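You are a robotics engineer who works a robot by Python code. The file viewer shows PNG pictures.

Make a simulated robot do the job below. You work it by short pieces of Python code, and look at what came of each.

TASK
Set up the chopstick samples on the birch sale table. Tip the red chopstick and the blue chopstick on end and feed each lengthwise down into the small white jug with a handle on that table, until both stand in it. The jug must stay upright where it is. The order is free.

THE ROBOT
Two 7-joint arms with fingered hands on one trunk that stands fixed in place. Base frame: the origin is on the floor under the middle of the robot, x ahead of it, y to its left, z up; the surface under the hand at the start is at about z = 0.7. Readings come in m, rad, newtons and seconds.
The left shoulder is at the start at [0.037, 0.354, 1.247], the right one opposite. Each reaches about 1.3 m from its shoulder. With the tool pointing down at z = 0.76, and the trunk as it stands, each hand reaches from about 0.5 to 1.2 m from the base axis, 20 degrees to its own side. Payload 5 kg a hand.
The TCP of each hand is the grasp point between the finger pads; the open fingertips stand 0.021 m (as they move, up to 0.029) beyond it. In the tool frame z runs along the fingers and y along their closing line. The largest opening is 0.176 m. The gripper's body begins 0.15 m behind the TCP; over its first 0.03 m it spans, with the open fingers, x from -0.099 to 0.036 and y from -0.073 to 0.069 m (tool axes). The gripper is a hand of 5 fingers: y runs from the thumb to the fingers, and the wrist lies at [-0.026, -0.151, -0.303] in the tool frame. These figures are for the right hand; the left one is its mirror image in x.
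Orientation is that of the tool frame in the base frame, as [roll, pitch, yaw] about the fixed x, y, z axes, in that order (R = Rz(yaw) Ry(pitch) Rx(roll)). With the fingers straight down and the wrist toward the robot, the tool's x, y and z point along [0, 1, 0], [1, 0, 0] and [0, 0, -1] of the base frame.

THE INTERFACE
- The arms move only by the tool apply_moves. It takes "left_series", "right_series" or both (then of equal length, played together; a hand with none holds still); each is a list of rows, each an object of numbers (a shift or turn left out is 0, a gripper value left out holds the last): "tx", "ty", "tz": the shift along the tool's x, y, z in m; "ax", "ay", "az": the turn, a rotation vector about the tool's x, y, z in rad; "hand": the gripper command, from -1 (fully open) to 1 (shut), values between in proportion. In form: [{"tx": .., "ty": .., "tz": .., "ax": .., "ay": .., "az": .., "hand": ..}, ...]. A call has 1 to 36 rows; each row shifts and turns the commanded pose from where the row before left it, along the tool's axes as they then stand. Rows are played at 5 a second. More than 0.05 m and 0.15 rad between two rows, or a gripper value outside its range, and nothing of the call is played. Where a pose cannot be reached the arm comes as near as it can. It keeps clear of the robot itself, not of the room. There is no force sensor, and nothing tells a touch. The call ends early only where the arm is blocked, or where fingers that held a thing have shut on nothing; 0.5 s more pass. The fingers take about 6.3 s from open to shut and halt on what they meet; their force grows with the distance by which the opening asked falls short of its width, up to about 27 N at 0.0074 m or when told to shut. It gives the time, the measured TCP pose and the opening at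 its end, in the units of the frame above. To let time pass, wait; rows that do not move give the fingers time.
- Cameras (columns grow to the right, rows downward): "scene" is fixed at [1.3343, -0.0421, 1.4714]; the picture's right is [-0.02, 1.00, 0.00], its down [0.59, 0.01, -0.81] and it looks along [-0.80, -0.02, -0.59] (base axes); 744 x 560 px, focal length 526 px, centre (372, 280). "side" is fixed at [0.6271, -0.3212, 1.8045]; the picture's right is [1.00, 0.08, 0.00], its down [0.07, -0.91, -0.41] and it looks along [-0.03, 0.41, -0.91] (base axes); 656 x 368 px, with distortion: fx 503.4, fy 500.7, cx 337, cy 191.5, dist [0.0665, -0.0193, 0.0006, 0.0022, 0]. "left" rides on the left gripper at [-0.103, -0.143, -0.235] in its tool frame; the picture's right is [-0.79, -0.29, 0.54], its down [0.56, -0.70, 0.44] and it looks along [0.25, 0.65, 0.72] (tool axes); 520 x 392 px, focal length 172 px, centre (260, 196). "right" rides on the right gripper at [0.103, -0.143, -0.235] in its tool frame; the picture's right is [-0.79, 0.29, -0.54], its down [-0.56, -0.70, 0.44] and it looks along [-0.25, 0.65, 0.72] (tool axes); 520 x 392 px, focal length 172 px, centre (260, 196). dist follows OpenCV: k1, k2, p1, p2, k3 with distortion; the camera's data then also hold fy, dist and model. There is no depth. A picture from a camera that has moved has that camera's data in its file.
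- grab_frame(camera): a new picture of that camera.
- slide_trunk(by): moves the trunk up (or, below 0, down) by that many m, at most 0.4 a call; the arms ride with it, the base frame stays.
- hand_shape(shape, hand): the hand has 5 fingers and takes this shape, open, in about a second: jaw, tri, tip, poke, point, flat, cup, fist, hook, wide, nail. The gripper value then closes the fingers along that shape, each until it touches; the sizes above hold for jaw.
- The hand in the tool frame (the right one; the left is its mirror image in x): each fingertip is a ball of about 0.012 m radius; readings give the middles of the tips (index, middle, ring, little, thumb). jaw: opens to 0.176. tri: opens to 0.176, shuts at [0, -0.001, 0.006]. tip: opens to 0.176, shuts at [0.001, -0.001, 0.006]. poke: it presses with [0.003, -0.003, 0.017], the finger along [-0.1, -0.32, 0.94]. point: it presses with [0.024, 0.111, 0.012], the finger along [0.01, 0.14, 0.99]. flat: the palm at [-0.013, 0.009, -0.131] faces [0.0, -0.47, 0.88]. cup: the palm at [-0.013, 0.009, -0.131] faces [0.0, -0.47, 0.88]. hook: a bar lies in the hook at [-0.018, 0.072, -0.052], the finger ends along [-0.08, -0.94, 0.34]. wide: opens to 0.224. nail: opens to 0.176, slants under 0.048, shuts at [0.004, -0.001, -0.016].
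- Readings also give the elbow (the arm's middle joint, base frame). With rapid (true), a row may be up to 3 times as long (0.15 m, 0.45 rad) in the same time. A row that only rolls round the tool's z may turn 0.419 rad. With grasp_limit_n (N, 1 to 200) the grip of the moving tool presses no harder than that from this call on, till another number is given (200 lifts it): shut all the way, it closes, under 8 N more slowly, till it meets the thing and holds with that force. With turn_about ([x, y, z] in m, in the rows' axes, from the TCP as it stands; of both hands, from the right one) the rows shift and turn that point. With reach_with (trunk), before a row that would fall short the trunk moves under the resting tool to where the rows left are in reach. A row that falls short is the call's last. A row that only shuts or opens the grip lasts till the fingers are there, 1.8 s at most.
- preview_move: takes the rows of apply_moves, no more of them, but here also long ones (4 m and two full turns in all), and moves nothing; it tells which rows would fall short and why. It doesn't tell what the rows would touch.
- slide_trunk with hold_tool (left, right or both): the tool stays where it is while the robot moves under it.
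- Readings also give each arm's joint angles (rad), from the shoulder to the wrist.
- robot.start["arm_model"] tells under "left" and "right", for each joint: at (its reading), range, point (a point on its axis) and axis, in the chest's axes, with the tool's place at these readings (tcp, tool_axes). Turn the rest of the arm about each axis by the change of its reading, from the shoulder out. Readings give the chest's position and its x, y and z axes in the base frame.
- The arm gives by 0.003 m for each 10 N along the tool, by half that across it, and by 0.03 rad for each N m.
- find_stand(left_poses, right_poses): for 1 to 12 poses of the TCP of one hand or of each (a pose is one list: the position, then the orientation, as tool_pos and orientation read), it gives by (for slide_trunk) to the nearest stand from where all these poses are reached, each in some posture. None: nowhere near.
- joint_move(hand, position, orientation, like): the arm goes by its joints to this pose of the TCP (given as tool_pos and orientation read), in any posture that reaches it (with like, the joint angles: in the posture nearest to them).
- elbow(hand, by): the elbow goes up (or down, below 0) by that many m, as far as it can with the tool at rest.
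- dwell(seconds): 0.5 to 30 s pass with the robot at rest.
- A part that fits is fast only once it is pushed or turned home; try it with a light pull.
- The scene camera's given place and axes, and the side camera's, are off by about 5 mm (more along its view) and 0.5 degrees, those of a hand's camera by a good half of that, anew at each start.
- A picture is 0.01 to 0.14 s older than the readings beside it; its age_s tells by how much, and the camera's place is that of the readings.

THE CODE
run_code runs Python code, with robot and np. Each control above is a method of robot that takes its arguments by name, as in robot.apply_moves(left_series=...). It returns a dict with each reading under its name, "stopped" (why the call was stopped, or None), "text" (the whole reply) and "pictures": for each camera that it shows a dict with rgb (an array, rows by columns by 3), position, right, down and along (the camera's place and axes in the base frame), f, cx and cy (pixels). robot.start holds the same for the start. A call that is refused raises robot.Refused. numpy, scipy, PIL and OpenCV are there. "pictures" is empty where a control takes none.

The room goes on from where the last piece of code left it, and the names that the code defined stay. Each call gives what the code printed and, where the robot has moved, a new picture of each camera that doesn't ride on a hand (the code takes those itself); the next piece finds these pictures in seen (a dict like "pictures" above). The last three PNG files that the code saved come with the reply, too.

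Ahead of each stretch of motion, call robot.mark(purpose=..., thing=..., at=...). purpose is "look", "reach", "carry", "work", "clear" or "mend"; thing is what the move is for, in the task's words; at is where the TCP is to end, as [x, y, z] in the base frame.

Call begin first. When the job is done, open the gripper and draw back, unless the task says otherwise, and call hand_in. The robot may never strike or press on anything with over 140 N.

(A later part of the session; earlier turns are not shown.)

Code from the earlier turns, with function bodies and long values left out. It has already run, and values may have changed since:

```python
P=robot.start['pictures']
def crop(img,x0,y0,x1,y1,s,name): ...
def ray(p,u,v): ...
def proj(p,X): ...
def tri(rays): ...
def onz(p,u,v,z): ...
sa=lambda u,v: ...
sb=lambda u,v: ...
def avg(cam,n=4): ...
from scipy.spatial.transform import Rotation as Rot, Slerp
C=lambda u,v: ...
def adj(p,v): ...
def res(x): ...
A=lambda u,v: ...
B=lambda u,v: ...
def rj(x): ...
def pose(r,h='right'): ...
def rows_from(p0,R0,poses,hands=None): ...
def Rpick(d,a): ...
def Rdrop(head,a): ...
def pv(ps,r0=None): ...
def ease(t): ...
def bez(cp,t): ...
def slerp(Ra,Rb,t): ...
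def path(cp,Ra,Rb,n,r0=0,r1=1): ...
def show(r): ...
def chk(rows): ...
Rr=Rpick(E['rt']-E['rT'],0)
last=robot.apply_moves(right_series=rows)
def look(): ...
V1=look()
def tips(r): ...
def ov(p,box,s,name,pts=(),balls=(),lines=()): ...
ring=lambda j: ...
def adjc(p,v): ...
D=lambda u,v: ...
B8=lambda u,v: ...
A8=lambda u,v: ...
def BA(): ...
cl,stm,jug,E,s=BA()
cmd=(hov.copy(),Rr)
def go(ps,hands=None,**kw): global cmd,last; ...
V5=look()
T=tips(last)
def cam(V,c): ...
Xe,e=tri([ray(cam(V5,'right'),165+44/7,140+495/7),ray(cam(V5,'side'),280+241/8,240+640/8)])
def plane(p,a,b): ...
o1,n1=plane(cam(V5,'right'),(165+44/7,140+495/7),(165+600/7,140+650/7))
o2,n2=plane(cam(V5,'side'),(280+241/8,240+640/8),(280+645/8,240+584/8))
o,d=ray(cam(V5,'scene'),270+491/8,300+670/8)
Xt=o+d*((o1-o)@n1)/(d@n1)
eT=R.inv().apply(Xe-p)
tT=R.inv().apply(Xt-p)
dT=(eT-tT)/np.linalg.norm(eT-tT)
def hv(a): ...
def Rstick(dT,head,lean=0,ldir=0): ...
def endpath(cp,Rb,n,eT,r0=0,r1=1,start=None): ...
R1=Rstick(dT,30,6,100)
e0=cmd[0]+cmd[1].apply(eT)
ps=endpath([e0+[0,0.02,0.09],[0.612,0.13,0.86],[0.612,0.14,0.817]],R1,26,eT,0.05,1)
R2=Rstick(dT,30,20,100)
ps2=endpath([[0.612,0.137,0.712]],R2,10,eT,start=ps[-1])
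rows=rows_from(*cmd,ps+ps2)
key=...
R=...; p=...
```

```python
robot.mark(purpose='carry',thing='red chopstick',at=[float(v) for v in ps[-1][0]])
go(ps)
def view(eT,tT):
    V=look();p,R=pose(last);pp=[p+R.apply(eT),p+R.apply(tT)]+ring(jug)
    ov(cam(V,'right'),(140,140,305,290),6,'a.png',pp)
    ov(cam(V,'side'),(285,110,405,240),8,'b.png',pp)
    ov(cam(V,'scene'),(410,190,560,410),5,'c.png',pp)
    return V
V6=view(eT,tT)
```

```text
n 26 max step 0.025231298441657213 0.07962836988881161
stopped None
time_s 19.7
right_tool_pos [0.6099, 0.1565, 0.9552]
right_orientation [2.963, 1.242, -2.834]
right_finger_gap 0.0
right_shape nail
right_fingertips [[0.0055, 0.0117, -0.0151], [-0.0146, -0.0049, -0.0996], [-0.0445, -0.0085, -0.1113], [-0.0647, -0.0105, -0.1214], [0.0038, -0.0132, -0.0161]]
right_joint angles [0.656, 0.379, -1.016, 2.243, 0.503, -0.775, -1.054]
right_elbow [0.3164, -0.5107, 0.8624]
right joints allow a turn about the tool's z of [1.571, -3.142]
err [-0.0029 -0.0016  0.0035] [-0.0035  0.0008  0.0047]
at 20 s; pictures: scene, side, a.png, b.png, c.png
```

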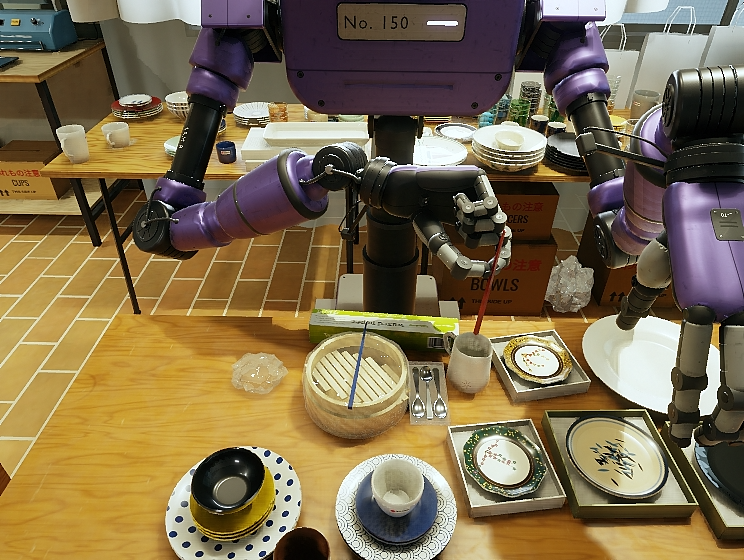

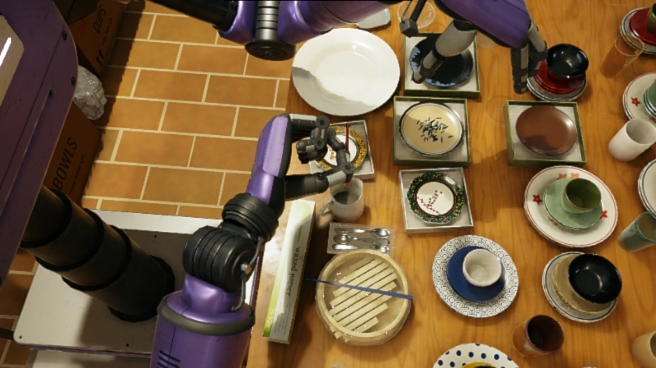

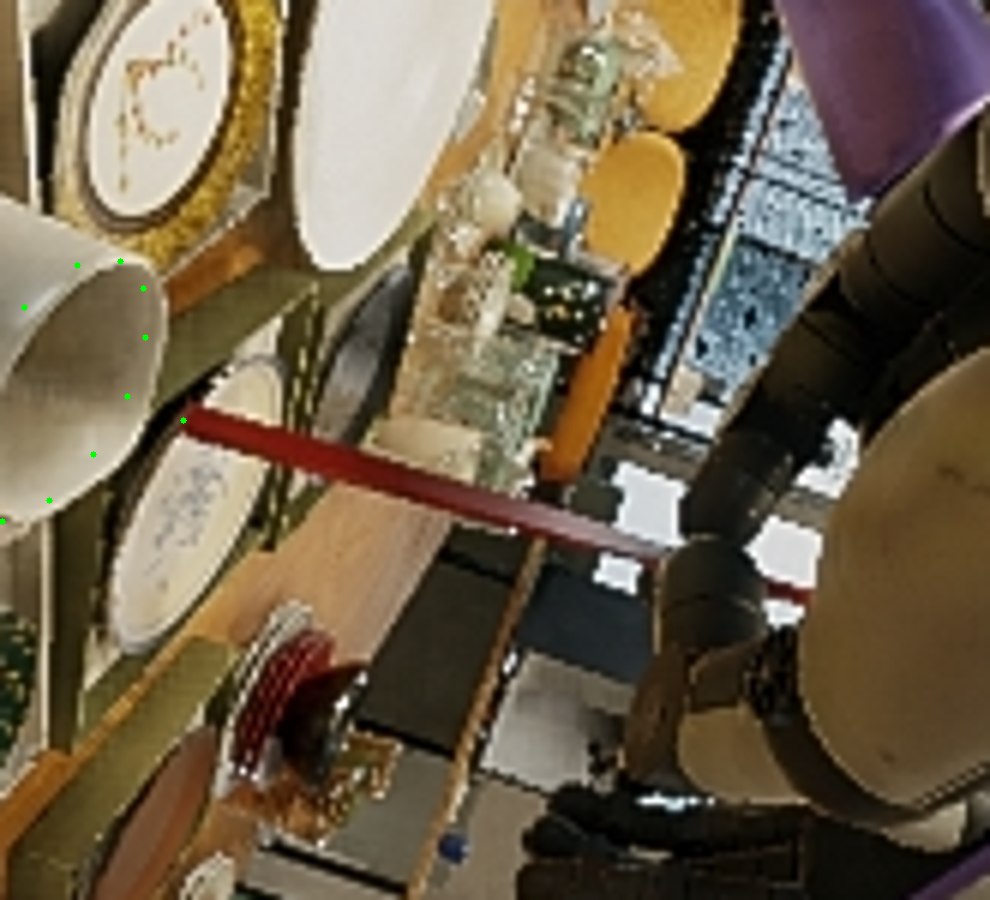

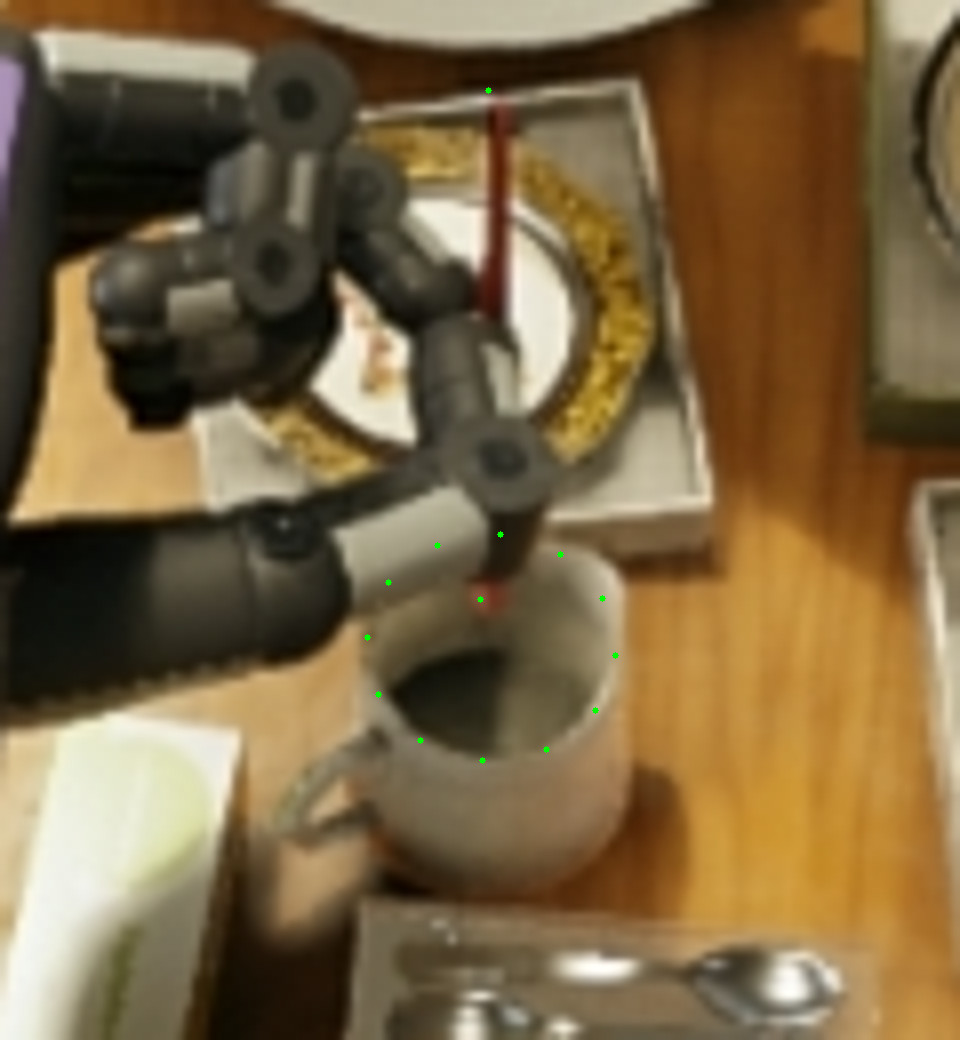

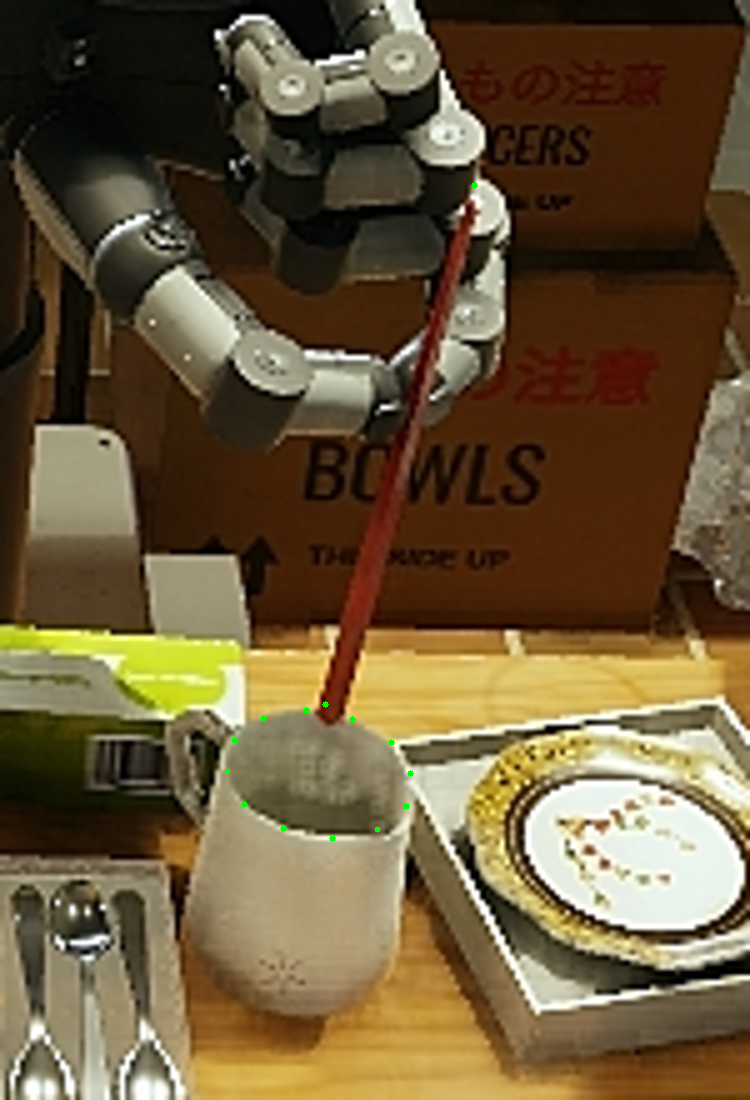

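```python
print(tri([ray(cam(V6,'scene'),410+329/5,190+718/5),ray(cam(V6,'side'),285+487/8,110+603/8)]))
print(tri([ray(cam(V6,'scene'),410+473/5,190+205/5),ray(cam(V6,'side'),285+502/8,110+108/8)]))
sd=adjc(P['side'],cl['side']);lf=P['left']
fl=[(310+u/12,165+v/12) for u,v in[(290,372),(330,335),(400,315),(450,313),(520,330),(580,375)]]
fl2=[(430+u/8,290+v/8) for u,v in[(350,375),(420,420),(500,450),(600,460),(680,450)]]
for z in(0.70,0.705,0.71,0.715,0.72,0.73):
    print(z,np.array([np.hypot(*(onz(sd,*q,z)[:2]-jug[:2])) for q in fl]),np.array([np.hypot(*(onz(lf,*q,z)[:2]-jug[:2])) for q in fl2]))
print('table',tri([ray(adjc(P['scene'],cl['scene']),*sa(100,213)),ray(sd,*sb(45,918)),ray(cam(V1,'right'),251/2,463/2)]))
```

```text
(array([0.6106, 0.1405, 0.8155]), [np.float64(0.00011250714673987832), np.float64(0.00011250714673991887)])
(array([0.6086, 0.1603, 1.0343]), [np.float64(0.0003654570790275291), np.float64(0.0003654570790274855)])
0.7 [0.0382 0.0398 0.0396 0.04   0.0405 0.0401] [0.0102 0.0023 0.0093 0.0215 0.0324]
0.705 [0.0367 0.0379 0.0374 0.0377 0.0384 0.0385] [0.0113 0.003  0.008  0.0201 0.031 ]
0.71 [0.0352 0.036  0.0352 0.0355 0.0364 0.0369] [0.0124 0.0039 0.0067 0.0187 0.0295]
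0.715 [0.0338 0.0341 0.0329 0.0332 0.0343 0.0355] [0.0135 0.005  0.0054 0.0173 0.0281]
0.72 [0.0325 0.0323 0.0307 0.0309 0.0324 0.0341] [0.0146 0.0061 0.0042 0.0159 0.0267]
0.73 [0.0303 0.0289 0.0263 0.0264 0.0285 0.0317] [0.0169 0.0084 0.0019 0.0131 0.0238]
table (array([ 0.5173, -0.1817,  0.7005]), [np.float64(0.0018129274147977343), np.float64(0.0008016913736286636), np.float64(0.0018561936746583573)])
at 20 s; pictures: none, as the robot has not moved
```

```python
ps2=endpath([[0.613,0.137,0.711]],Rstick(dT,30,20,95),12,eT,0.1,1)
robot.mark(purpose='carry',thing='red chopstick',at=[float(v) for v in ps2[-1][0]])
go(ps2)
V7=view(eT,tT)
```

```text
n 12 max step 0.0148509781038738 0.033906816442335744
stopped None
time_s 22.5
right_tool_pos [0.6089, 0.1851, 0.8409]
right_orientation [-2.744, 1.119, -2.301]
right_finger_gap 0.0
right_shape nail
right_fingertips [[0.0055, 0.0117, -0.0151], [-0.0146, -0.0049, -0.0996], [-0.0445, -0.0085, -0.1113], [-0.0647, -0.0105, -0.1214], [0.0038, -0.0132, -0.0161]]
right_joint angles [0.66, 0.295, -1.145, 2.11, 0.387, -0.908, -1.121]
right_elbow [0.3211, -0.4681, 0.852]
right joints allow a turn about the tool's z of [1.571, -2.618]
err [-0.0033 -0.0021  0.0036] [-0.0005 -0.0038  0.0014]
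at 22 s; pictures: scene, side, a.png, b.png, c.png
```

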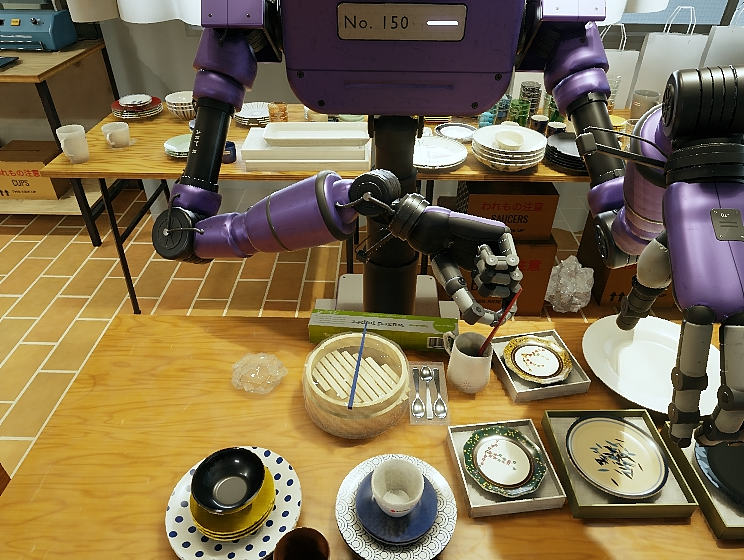

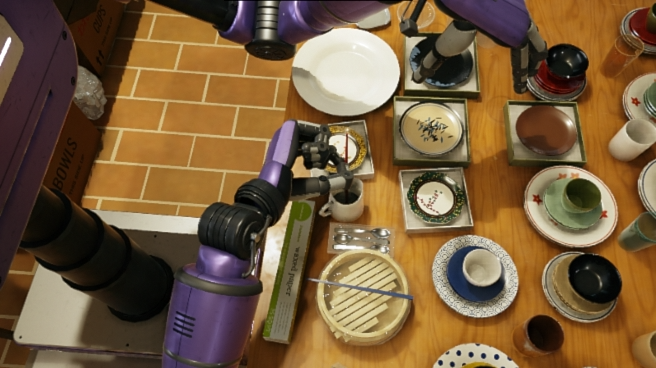

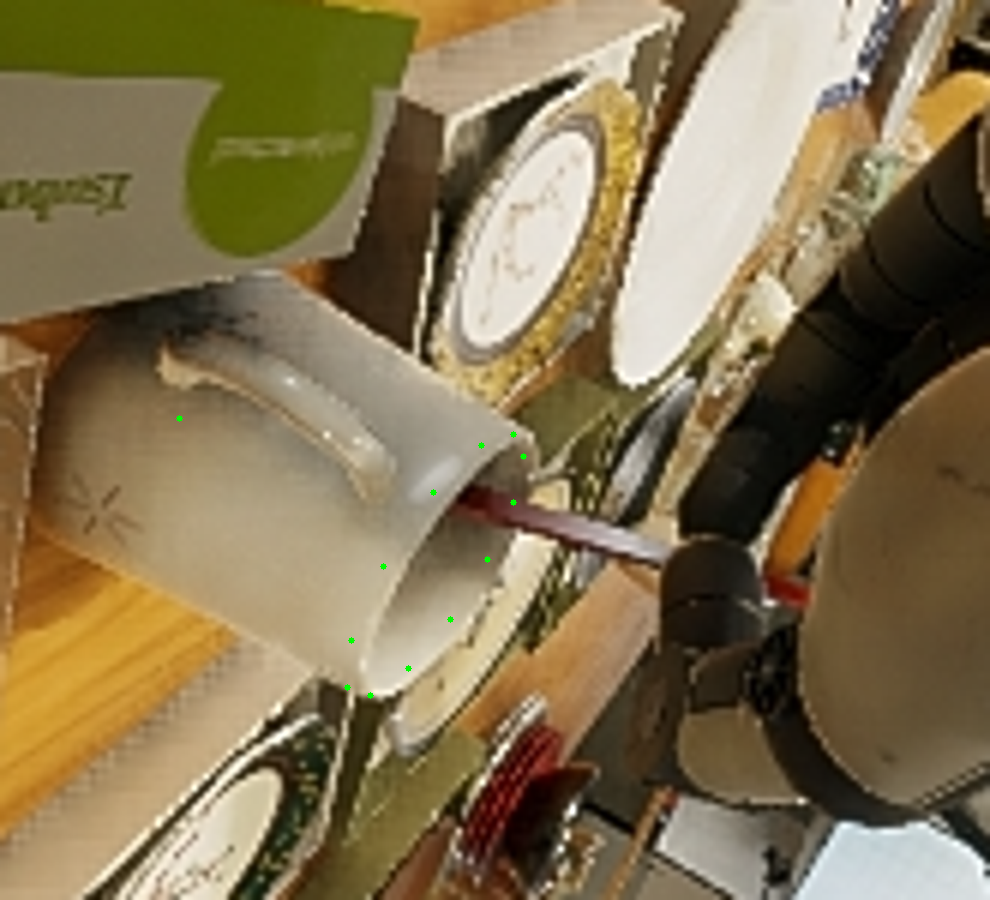

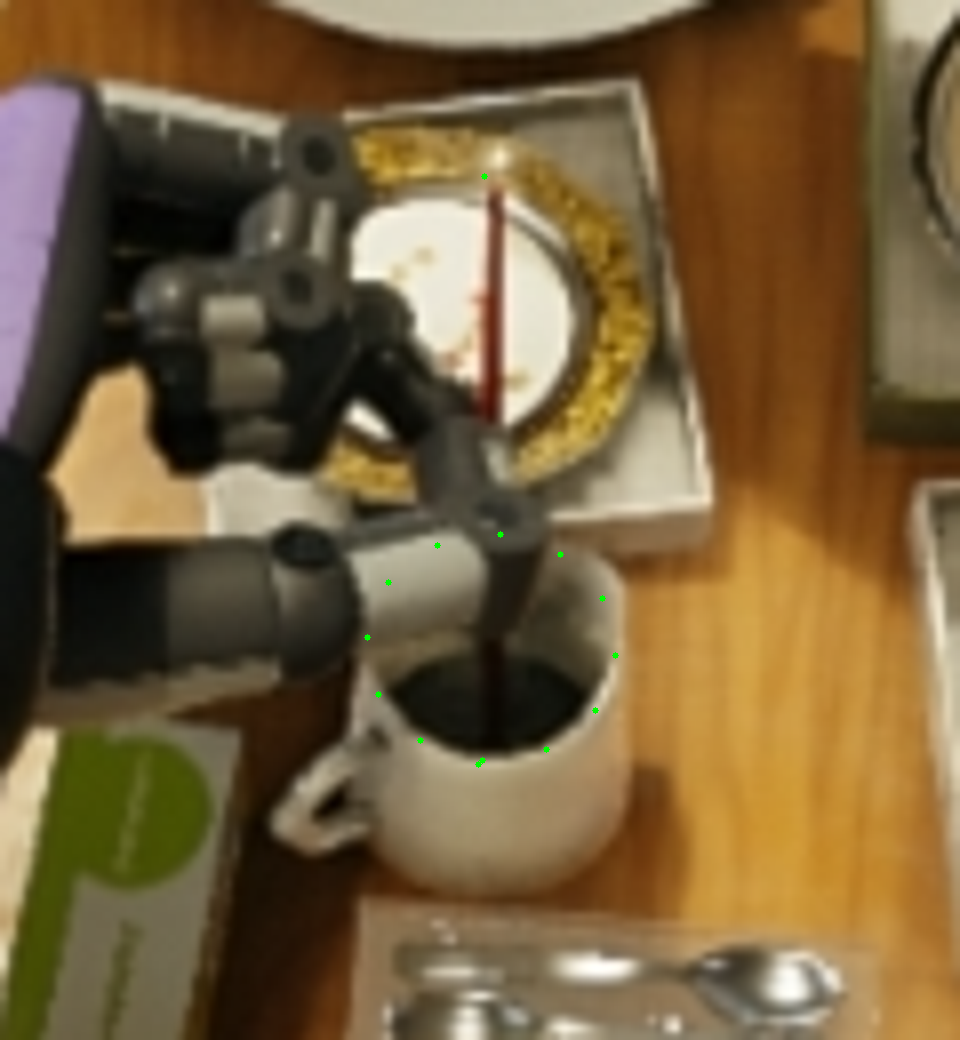

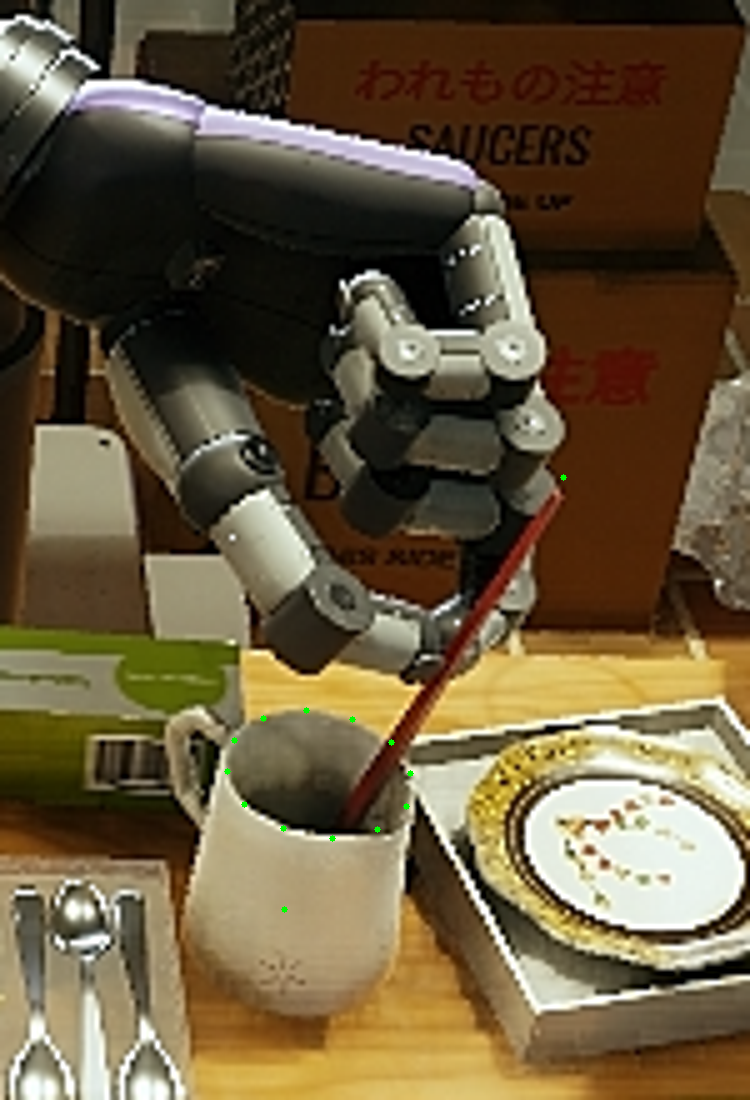

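```python
robot.mark(purpose='clear',thing='red chopstick',at=[float(v) for v in cmd[0]])
go([cmd],[0.81])
V8=view(eT,tT)
```

```text
n 1 max step 0.0 0.0
stopped None
time_s 24.0
right_tool_pos [0.609, 0.1851, 0.8409]
right_orientation [-2.746, 1.117, -2.302]
right_finger_gap 0.017
right_shape nail
right_fingertips [[0.0057, 0.0209, -0.0153], [-0.0153, -0.008, -0.0849], [-0.0433, -0.0125, -0.0963], [-0.0635, -0.0149, -0.1084], [0.0026, -0.0219, -0.0156]]
right_joint angles [0.66, 0.295, -1.145, 2.11, 0.391, -0.908, -1.122]
right_elbow [0.3223, -0.4699, 0.8523]
right joints allow a turn about the tool's z of [1.571, -2.618]
err [-0.0032 -0.0021  0.0036] [-0.0016 -0.0018  0.001 ]
at 24 s; pictures: scene, side, a.png, b.png, c.png
```

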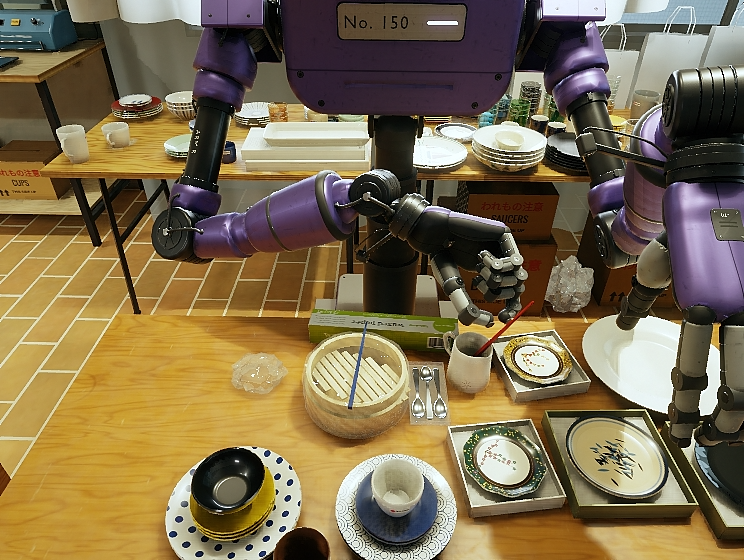

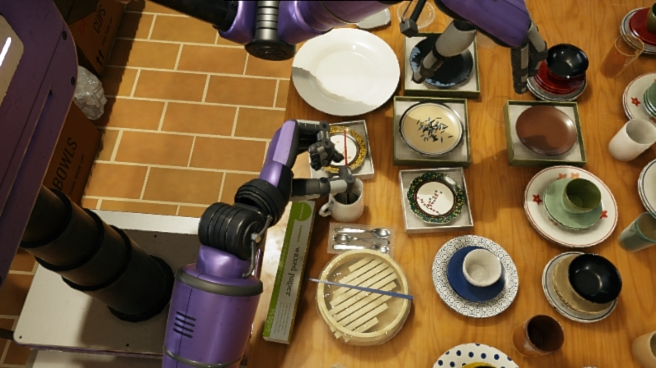

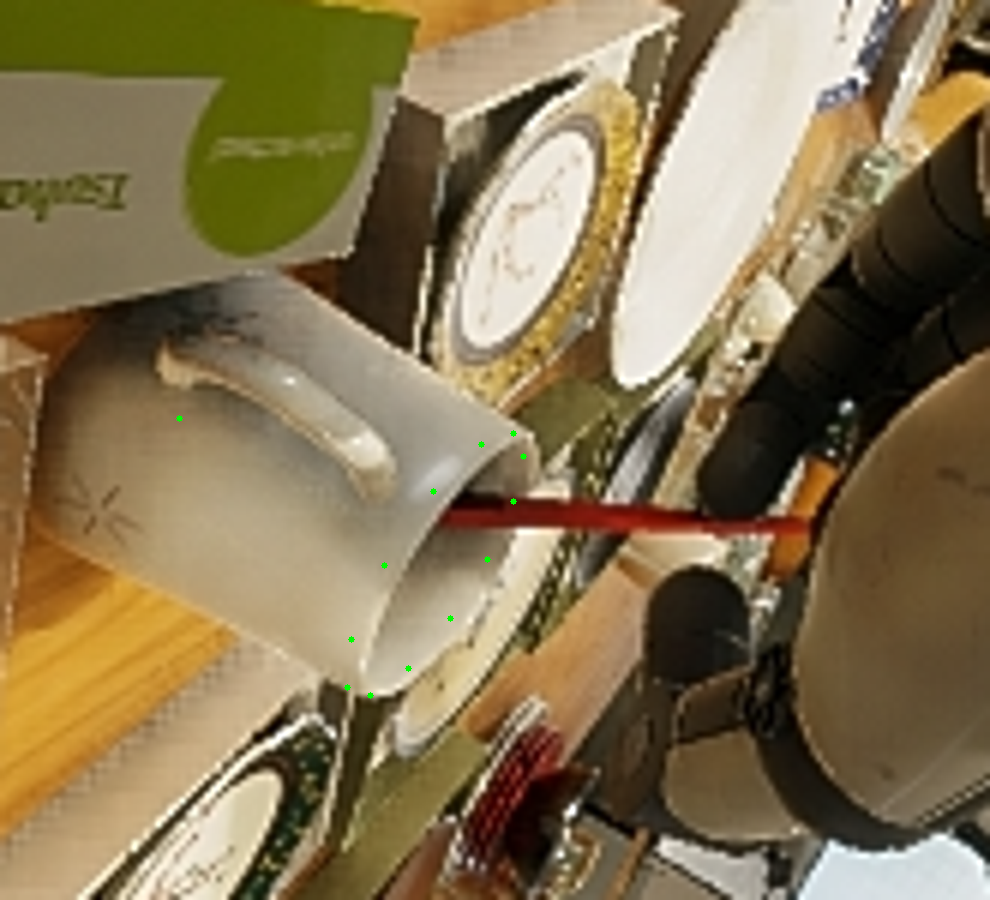

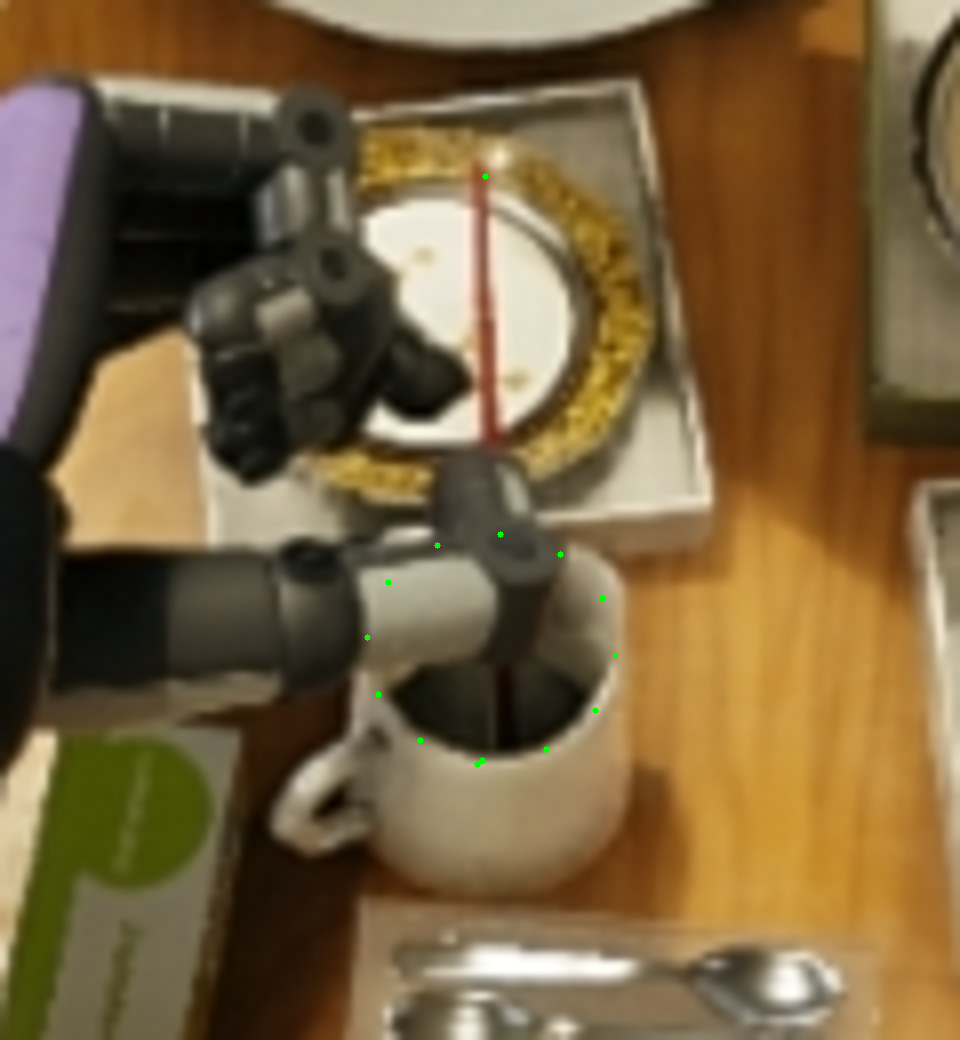

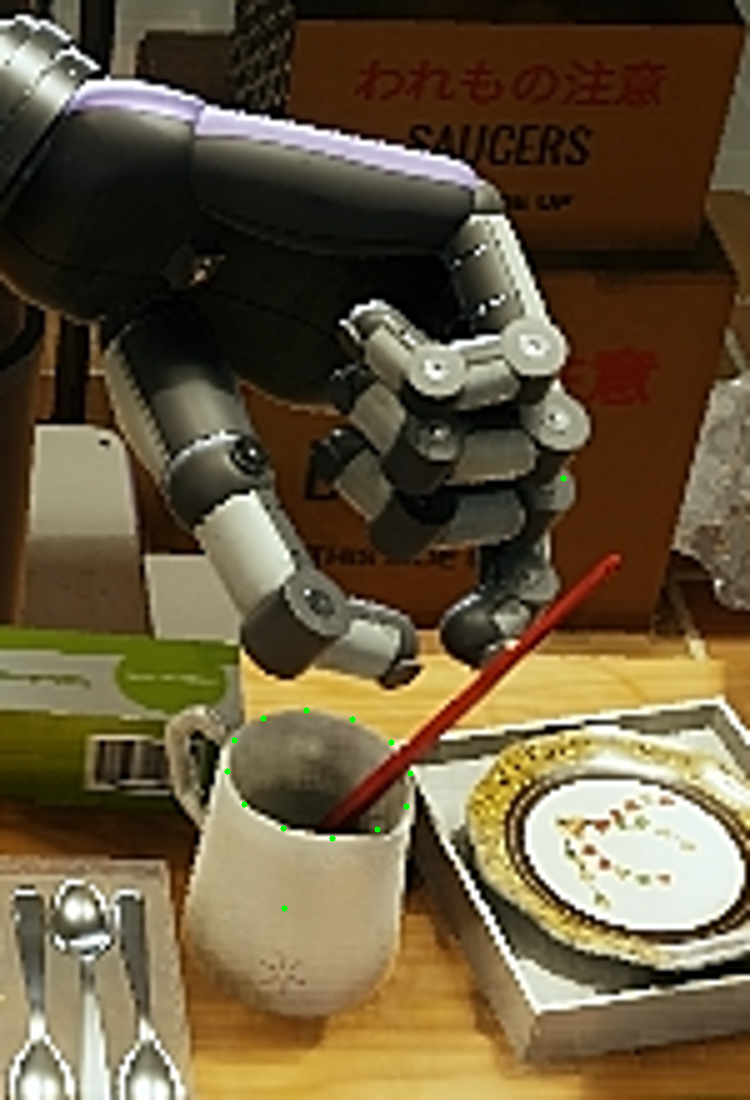

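```python
rtop,e=tri([ray(cam(V8,'scene'),410+619/5,190+557/5),ray(cam(V8,'side'),285+477/8,110+166/8)]);print(rtop,e)
o1,n1=plane(cam(V8,'scene'),(410+619/5,190+557/5),(410+330/5,190+824/5))
o2,n2=plane(cam(V8,'side'),(285+477/8,110+166/8),(285+507/8,110+735/8))
dr=np.cross(n1,n2);dr/=np.linalg.norm(dr);dr*=-np.sign(dr[2]);rbot=rtop+0.219*dr;print(rbot,np.degrees(np.arccos(-dr[2])))
p6=np.array([0.6099,0.1565,0.9552])+[0.002,0.001,-0.004];R6=Rot.from_euler('xyz',[2.963,1.242,-2.834])
J={}
for k,a,b in[('litPIP',(400,60),(297,96)),('litDIP',(292,86),(270,263)),('thIP',(270,358),(505,458)),('idxDIP',(468,315),(367,187))]:
    X,e=tri([ray(cam(V6,'scene'),410+a[0]/5,190+a[1]/5),ray(cam(V6,'side'),285+b[0]/8,110+b[1]/8)]);J[k]=R6.inv().apply(X-p6);print(k,J[k],e[0])
ov(cam(V8,'side'),(290,240,425,360),7,'a.png',[E['bt'],E['bT']])
```

```text
[0.5997 0.2364 0.8839] [np.float64(0.0006576683536063087), np.float64(0.0006576683536062616)]
[0.6231 0.1036 0.7113] 37.987688945754016
litPIP [-0.0903  0.0128 -0.0819] 0.0003072285851209397
litDIP [-0.0749 -0.0166 -0.0959] 0.0002592958064728042
thIP [-0.0214 -0.0497 -0.0318] 5.4946515012197594e-05
idxDIP [-0.0101  0.0323 -0.0281] 0.00011119440104532299
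at 24 s; pictures: a.png
```

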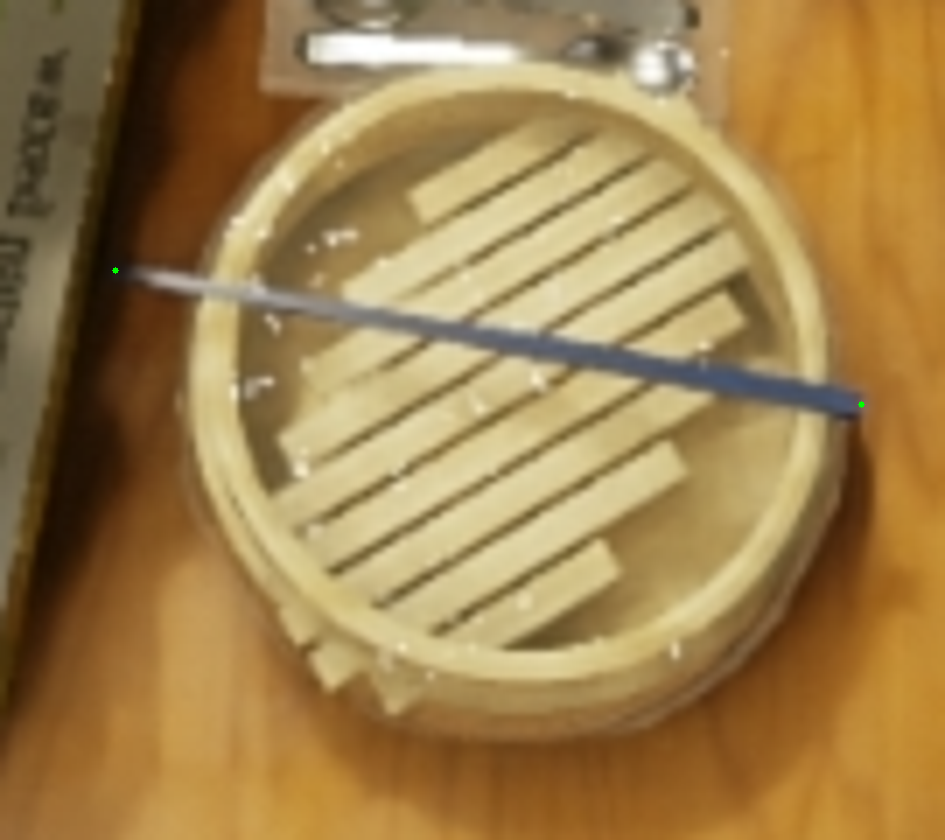

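```python
Rb=Rpick(E['bT']-E['bt'],0)
hovb=np.array([0.630,-0.0703,0.797])
ps=path([cmd[0],cmd[0]+[-0.045,-0.06,0.09],[0.63,-0.065,0.93],hovb],cmd[1],Rb,24,0.08,0.9)
sph=[((0.0057,0.021,-0.0153),0.014),((0.003,-0.022,-0.0156),0.014),((-0.008,-0.057,-0.03),0.02),((0,0.04,-0.028),0.016),((0.01,0.062,-0.055),0.017),((-0.08,0.02,-0.076),0.018),((-0.068,-0.012,-0.085),0.017),((-0.053,0.03,-0.068),0.018),((-0.048,-0.004,-0.072),0.017),((-0.02,0.038,-0.065),0.018),((-0.018,0.004,-0.062),0.017),((-0.08,0.035,-0.125),0.022),((-0.075,-0.01,-0.16),0.026),((-0.065,-0.06,-0.2),0.03),((0.015,-0.06,-0.09),0.025),((0.103,-0.143,-0.235),0.035),((-0.026,-0.151,-0.303),0.06),((-0.026,-0.11,-0.25),0.05)]
def clear(p,R):
    o={'jug':1,'handle':1,'red':1,'steamer':1,'wax':1}
    for c,r in sph:
        X=p+R.apply(c)
        def cyl(cc,rad,top): return np.hypot(max(np.hypot(*(X[:2]-cc[:2]))-rad,0),max(X[2]-top,0))-r
        o['jug']=min(o['jug'],cyl(jug,0.04,0.792));o['handle']=min(o['handle'],cyl(jug[:3]+0.058*hv(220),0.016,0.786))
        o['steamer']=min(o['steamer'],cyl(stm,0.095,0.781));o['wax']=min(o['wax'],X[2]-0.752-r)
        t=np.clip((X-rtop)@dr,0,0.219);o['red']=min(o['red'],np.linalg.norm(X-rtop-t*dr)-r)
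    return {k:round(float(v),3) for k,v in o.items()}
for q in [cmd]+ps[::2]:print(q[0],clear(*q))
rows=rows_from(*cmd,ps);chk(rows);t=robot.preview_move(right_series=rows)['text'];print(t)
```

```text
[0.6122 0.1872 0.8373] {'jug': 0.035, 'handle': 0.06, 'red': 0.004, 'steamer': 0.111, 'wax': 0.069}
[0.6115 0.1863 0.8387] {'jug': 0.036, 'handle': 0.061, 'red': 0.005, 'steamer': 0.113, 'wax': 0.07}
[0.607  0.1788 0.8484] {'jug': 0.043, 'handle': 0.069, 'red': 0.013, 'steamer': 0.12, 'wax': 0.08}
[0.6009 0.1625 0.8642] {'jug': 0.058, 'handle': 0.077, 'red': 0.032, 'steamer': 0.128, 'wax': 0.098}
[0.5966 0.1362 0.8813] {'jug': 0.077, 'handle': 0.088, 'red': 0.06, 'steamer': 0.129, 'wax': 0.117}
[0.5965 0.1007 0.895 ] {'jug': 0.094, 'handle': 0.1, 'red': 0.091, 'steamer': 0.129, 'wax': 0.134}
[0.6008 0.0592 0.9012] {'jug': 0.107, 'handle': 0.11, 'red': 0.124, 'steamer': 0.122, 'wax': 0.144}
[0.6082 0.0173 0.8977] {'jug': 0.12, 'handle': 0.121, 'red': 0.153, 'steamer': 0.115, 'wax': 0.143}
[ 0.6165 -0.0192  0.884 ] {'jug': 0.128, 'handle': 0.13, 'red': 0.171, 'steamer': 0.102, 'wax': 0.131}
[ 0.6235 -0.0461  0.8622] {'jug': 0.129, 'handle': 0.132, 'red': 0.178, 'steamer': 0.082, 'wax': 0.111}
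[ 0.6279 -0.0619  0.8367] {'jug': 0.124, 'handle': 0.127, 'red': 0.175, 'steamer': 0.057, 'wax': 0.086}
[ 0.6297 -0.0686  0.8134] {'jug': 0.114, 'handle': 0.118, 'red': 0.166, 'steamer': 0.034, 'wax': 0.063}
[ 0.63   -0.0702  0.799 ] {'jug': 0.107, 'handle': 0.111, 'red': 0.158, 'steamer': 0.019, 'wax': 0.048}
n 24 max step 0.02155853332552086 0.10069512948006823
every row is in reach
right fingertips at the last pose, as now bent (base frame): [[0.624, -0.049, 0.814], [0.641, -0.08, 0.884], [0.668, -0.087, 0.896], [0.688, -0.092, 0.908], [0.621, -0.092, 0.815]]
at 24 s; pictures: scene, side
```

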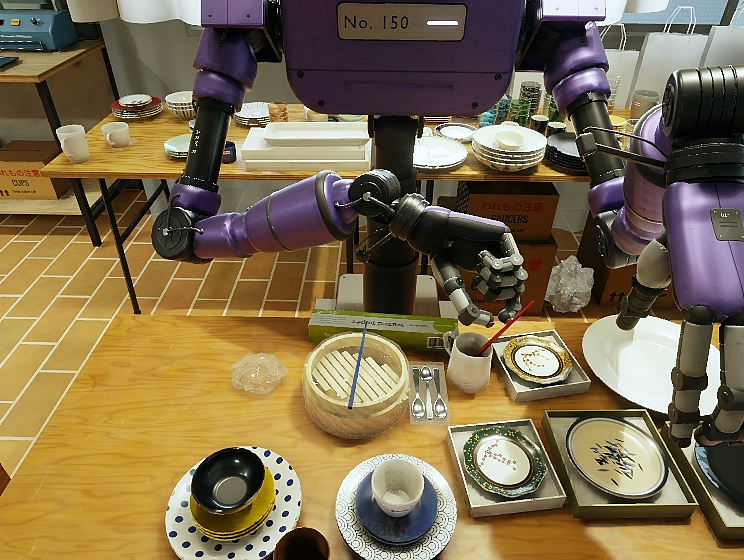

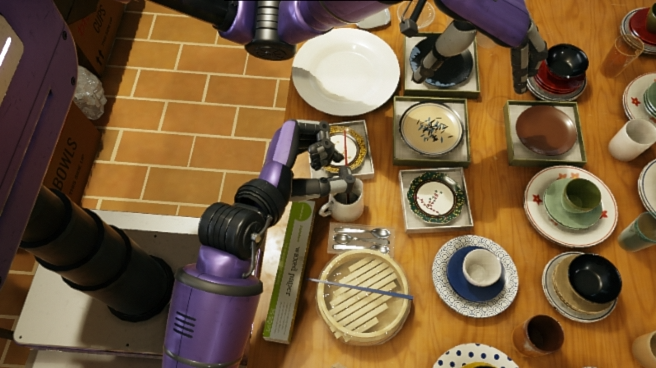

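```python
robot.mark(purpose='reach',thing='blue chopstick',at=[0.630,-0.0703,0.777])
go(ps)
V9=look();T=tips(last);print(T)
ov(cam(V9,'right'),(190,140,330,290),7,'a.png',[E[k] for k in('bt','bT','sl1','sl2','sl3','sl4')]+[E['bt']+(E['bT']-E['bt'])*t for t in(0.15,0.3,0.5)],T[[0,4]])
```

```text
n 24 max step 0.02155853332552086 0.10069512948006823
stopped None
time_s 29.3
right_tool_pos [0.6268, -0.0707, 0.7994]
right_orientation [3.136, -0.002, 3.049]
right_finger_gap 0.0168
right_shape nail
right_fingertips [[0.0056, 0.0212, -0.0146], [-0.0164, -0.0072, -0.0828], [-0.0433, -0.0125, -0.0963], [-0.0635, -0.0149, -0.1084], [0.0026, -0.0226, -0.0176]]
right_joint angles [0.728, 0.394, -0.67, 1.908, 1.14, -1.545, -0.497]
right_elbow [0.3481, -0.5244, 0.8948]
right joints allow a turn about the tool's z of [2.094, -2.967]
err [-0.0032 -0.0004  0.0024] [-0.0056  0.002  -0.0072]
[[ 0.6232 -0.0492  0.8141]
 [ 0.6426 -0.0799  0.8821]
 [ 0.6689 -0.0877  0.8955]
 [ 0.6888 -0.092   0.9076]
 [ 0.6221 -0.0931  0.8169]]
at 29 s; pictures: scene, side, a.png
```

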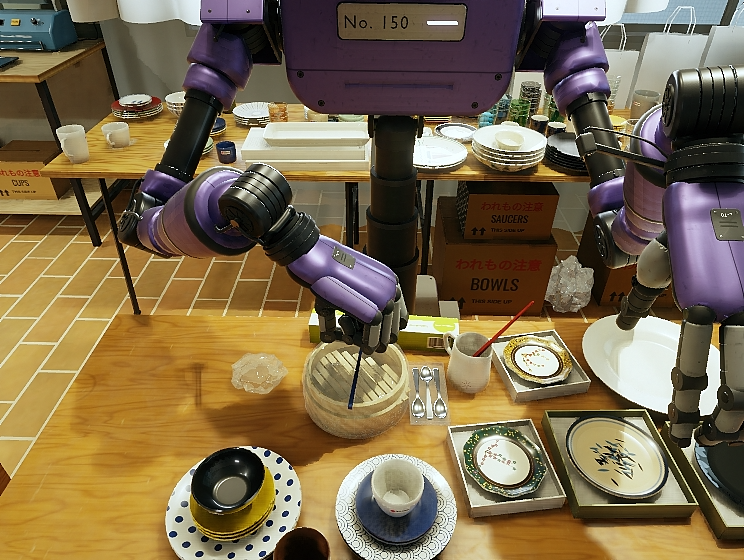

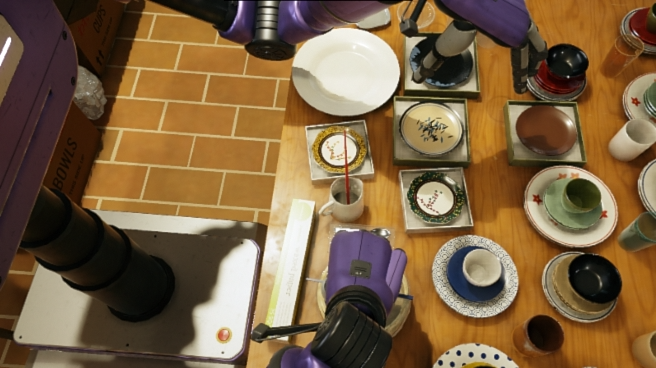

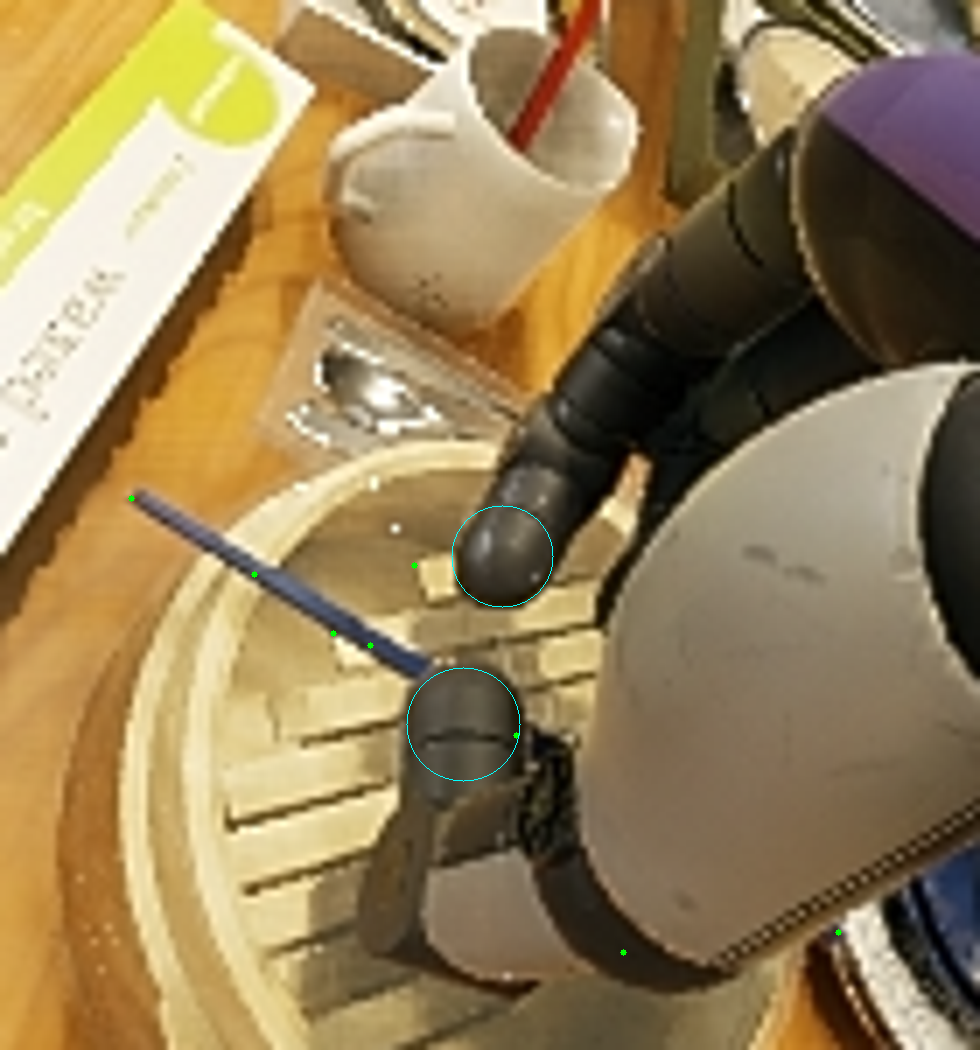

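```python
gb=np.array([0.630,-0.0693,0.7742])
ps=path([cmd[0],gb],Rb,Rb,4)
go(ps+[ps[-1],ps[-1]],[None]*5+[1],grasp_limit_n=5)
V10=look();T=tips(last);print(T)
ov(cam(V10,'right'),(190,140,330,290),7,'a.png',[E[k] for k in('bt','bT','sl1','sl2','sl3','sl4')],T[[0,4]])
```

```text
n 6 max step 0.00784503475534053 2.159991965327204e-16
stopped None
time_s 31.6
right_tool_pos [0.6253, -0.0683, 0.7797]
right_orientation [3.134, -0.003, 3.049]
right_finger_gap 0.0001
right_shape nail
right_fingertips [[0.0056, 0.0106, -0.0153], [-0.0161, -0.0065, -0.0874], [-0.0428, -0.0122, -0.0997], [-0.0633, -0.0142, -0.1104], [0.0032, -0.0131, -0.0169]]
right_joint angles [0.707, 0.396, -0.681, 1.892, 1.126, -1.517, -0.52]
right_elbow [0.3402, -0.5262, 0.8868]
right joints allow a turn about the tool's z of [2.094, -2.793]
err [-0.0047  0.001   0.0055] [-0.0076  0.003  -0.0072]
[[ 0.6207 -0.0573  0.7951]
 [ 0.6409 -0.0769  0.867 ]
 [ 0.667  -0.0852  0.8792]
 [ 0.6873 -0.0892  0.8898]
 [ 0.6209 -0.0812  0.7965]]
at 32 s; pictures: scene, side, a.png
```

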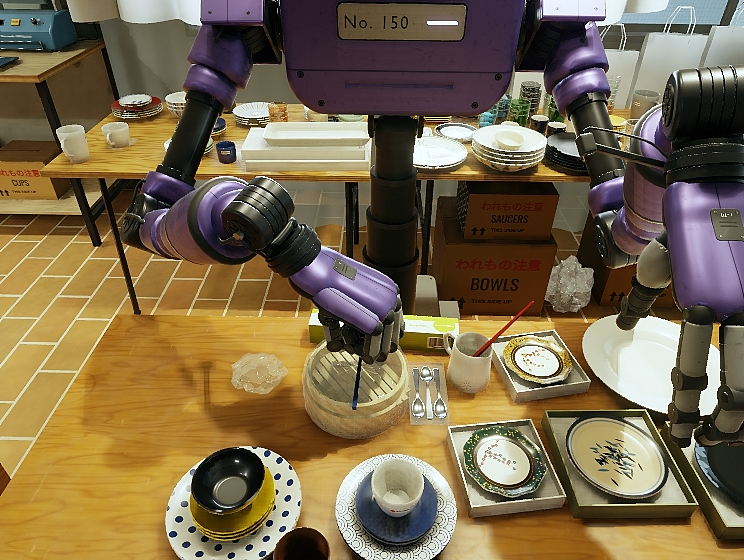

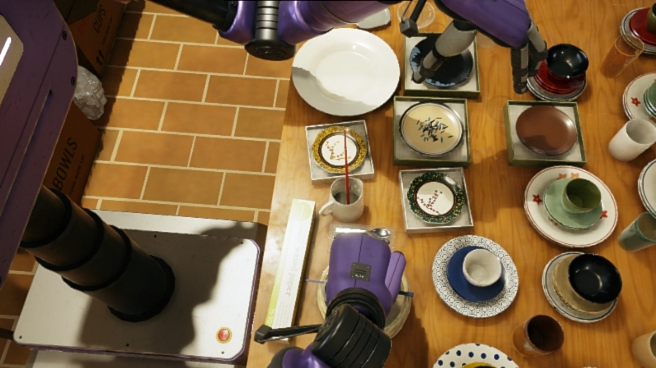

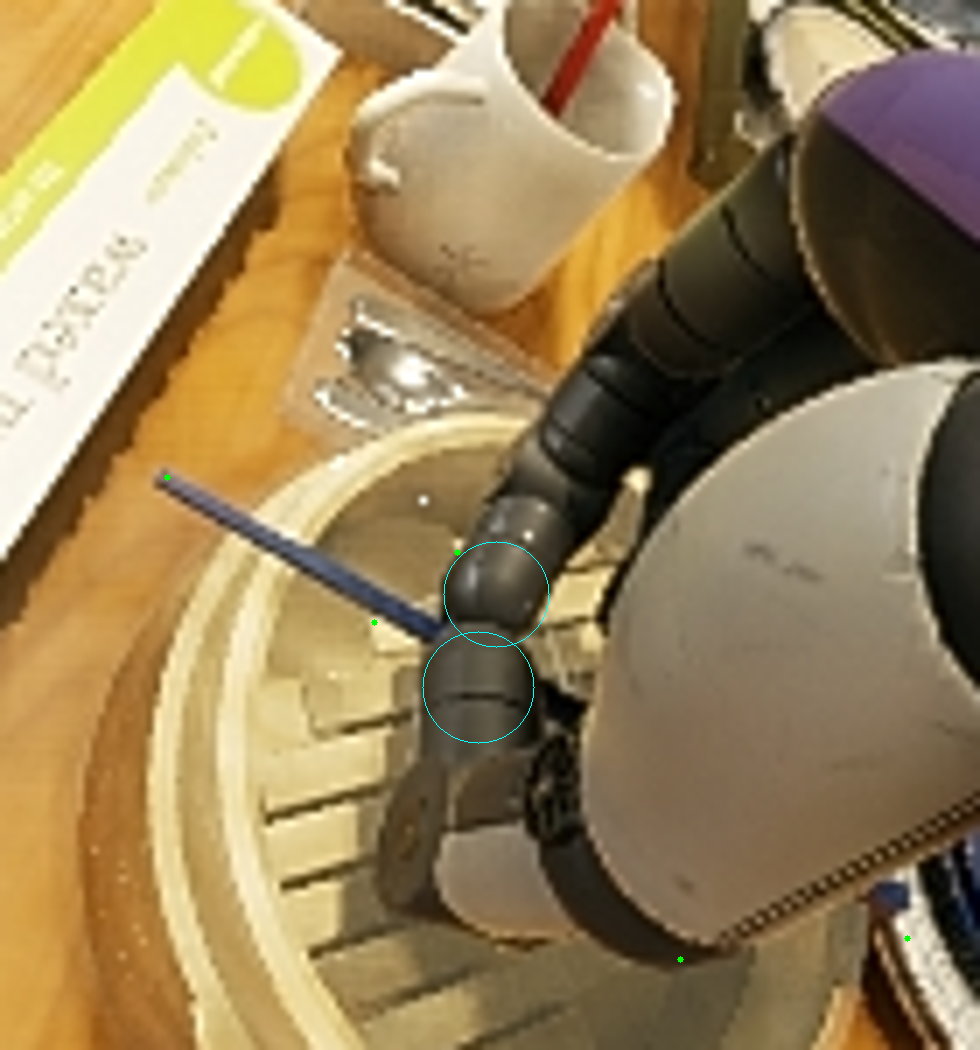

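```python
robot.mark(purpose='carry',thing='blue chopstick',at=[0.630,-0.0693,0.8302])
go([(gb+[0,0,0.008*i],Rb) for i in range(1,8)])
V11=look();T=tips(last);print(T)
ov(cam(V11,'right'),(190,140,330,290),7,'a.png',[E[k] for k in('bt','bT')],T[[0,4]])
ov(cam(V11,'side'),(290,230,430,350),7,'b.png',[E[k] for k in('bt','bT')])
ov(cam(V11,'scene'),(290,290,420,420),8,'c.png',[E[k] for k in('bt','bT')],T[[0,4]])
```

```text
n 7 max step 0.008000000000000009 0.0
stopped None
time_s 33.5
right_tool_pos [0.627, -0.0705, 0.8311]
right_orientation [3.139, 0.0, 3.048]
right_finger_gap 0.0001
right_shape nail
right_fingertips [[0.0056, 0.0106, -0.0153], [-0.0155, -0.005, -0.0996], [-0.0445, -0.0097, -0.1117], [-0.0643, -0.0112, -0.1216], [0.0021, -0.0141, -0.0175]]
right_joint angles [0.77, 0.391, -0.661, 1.927, 1.166, -1.58, -0.457]
right_elbow [0.3632, -0.5225, 0.9101]
right joints allow a turn about the tool's z of [1.571, -2.967]
err [-0.003  -0.0012  0.0009] [-0.0026  0.     -0.0062]
[[ 0.6224 -0.0595  0.8464]
 [ 0.6419 -0.0772  0.9307]
 [ 0.6704 -0.0846  0.9428]
 [ 0.6899 -0.088   0.9527]
 [ 0.6236 -0.0844  0.8486]]
at 33 s; pictures: scene, side, a.png, b.png, c.png
```

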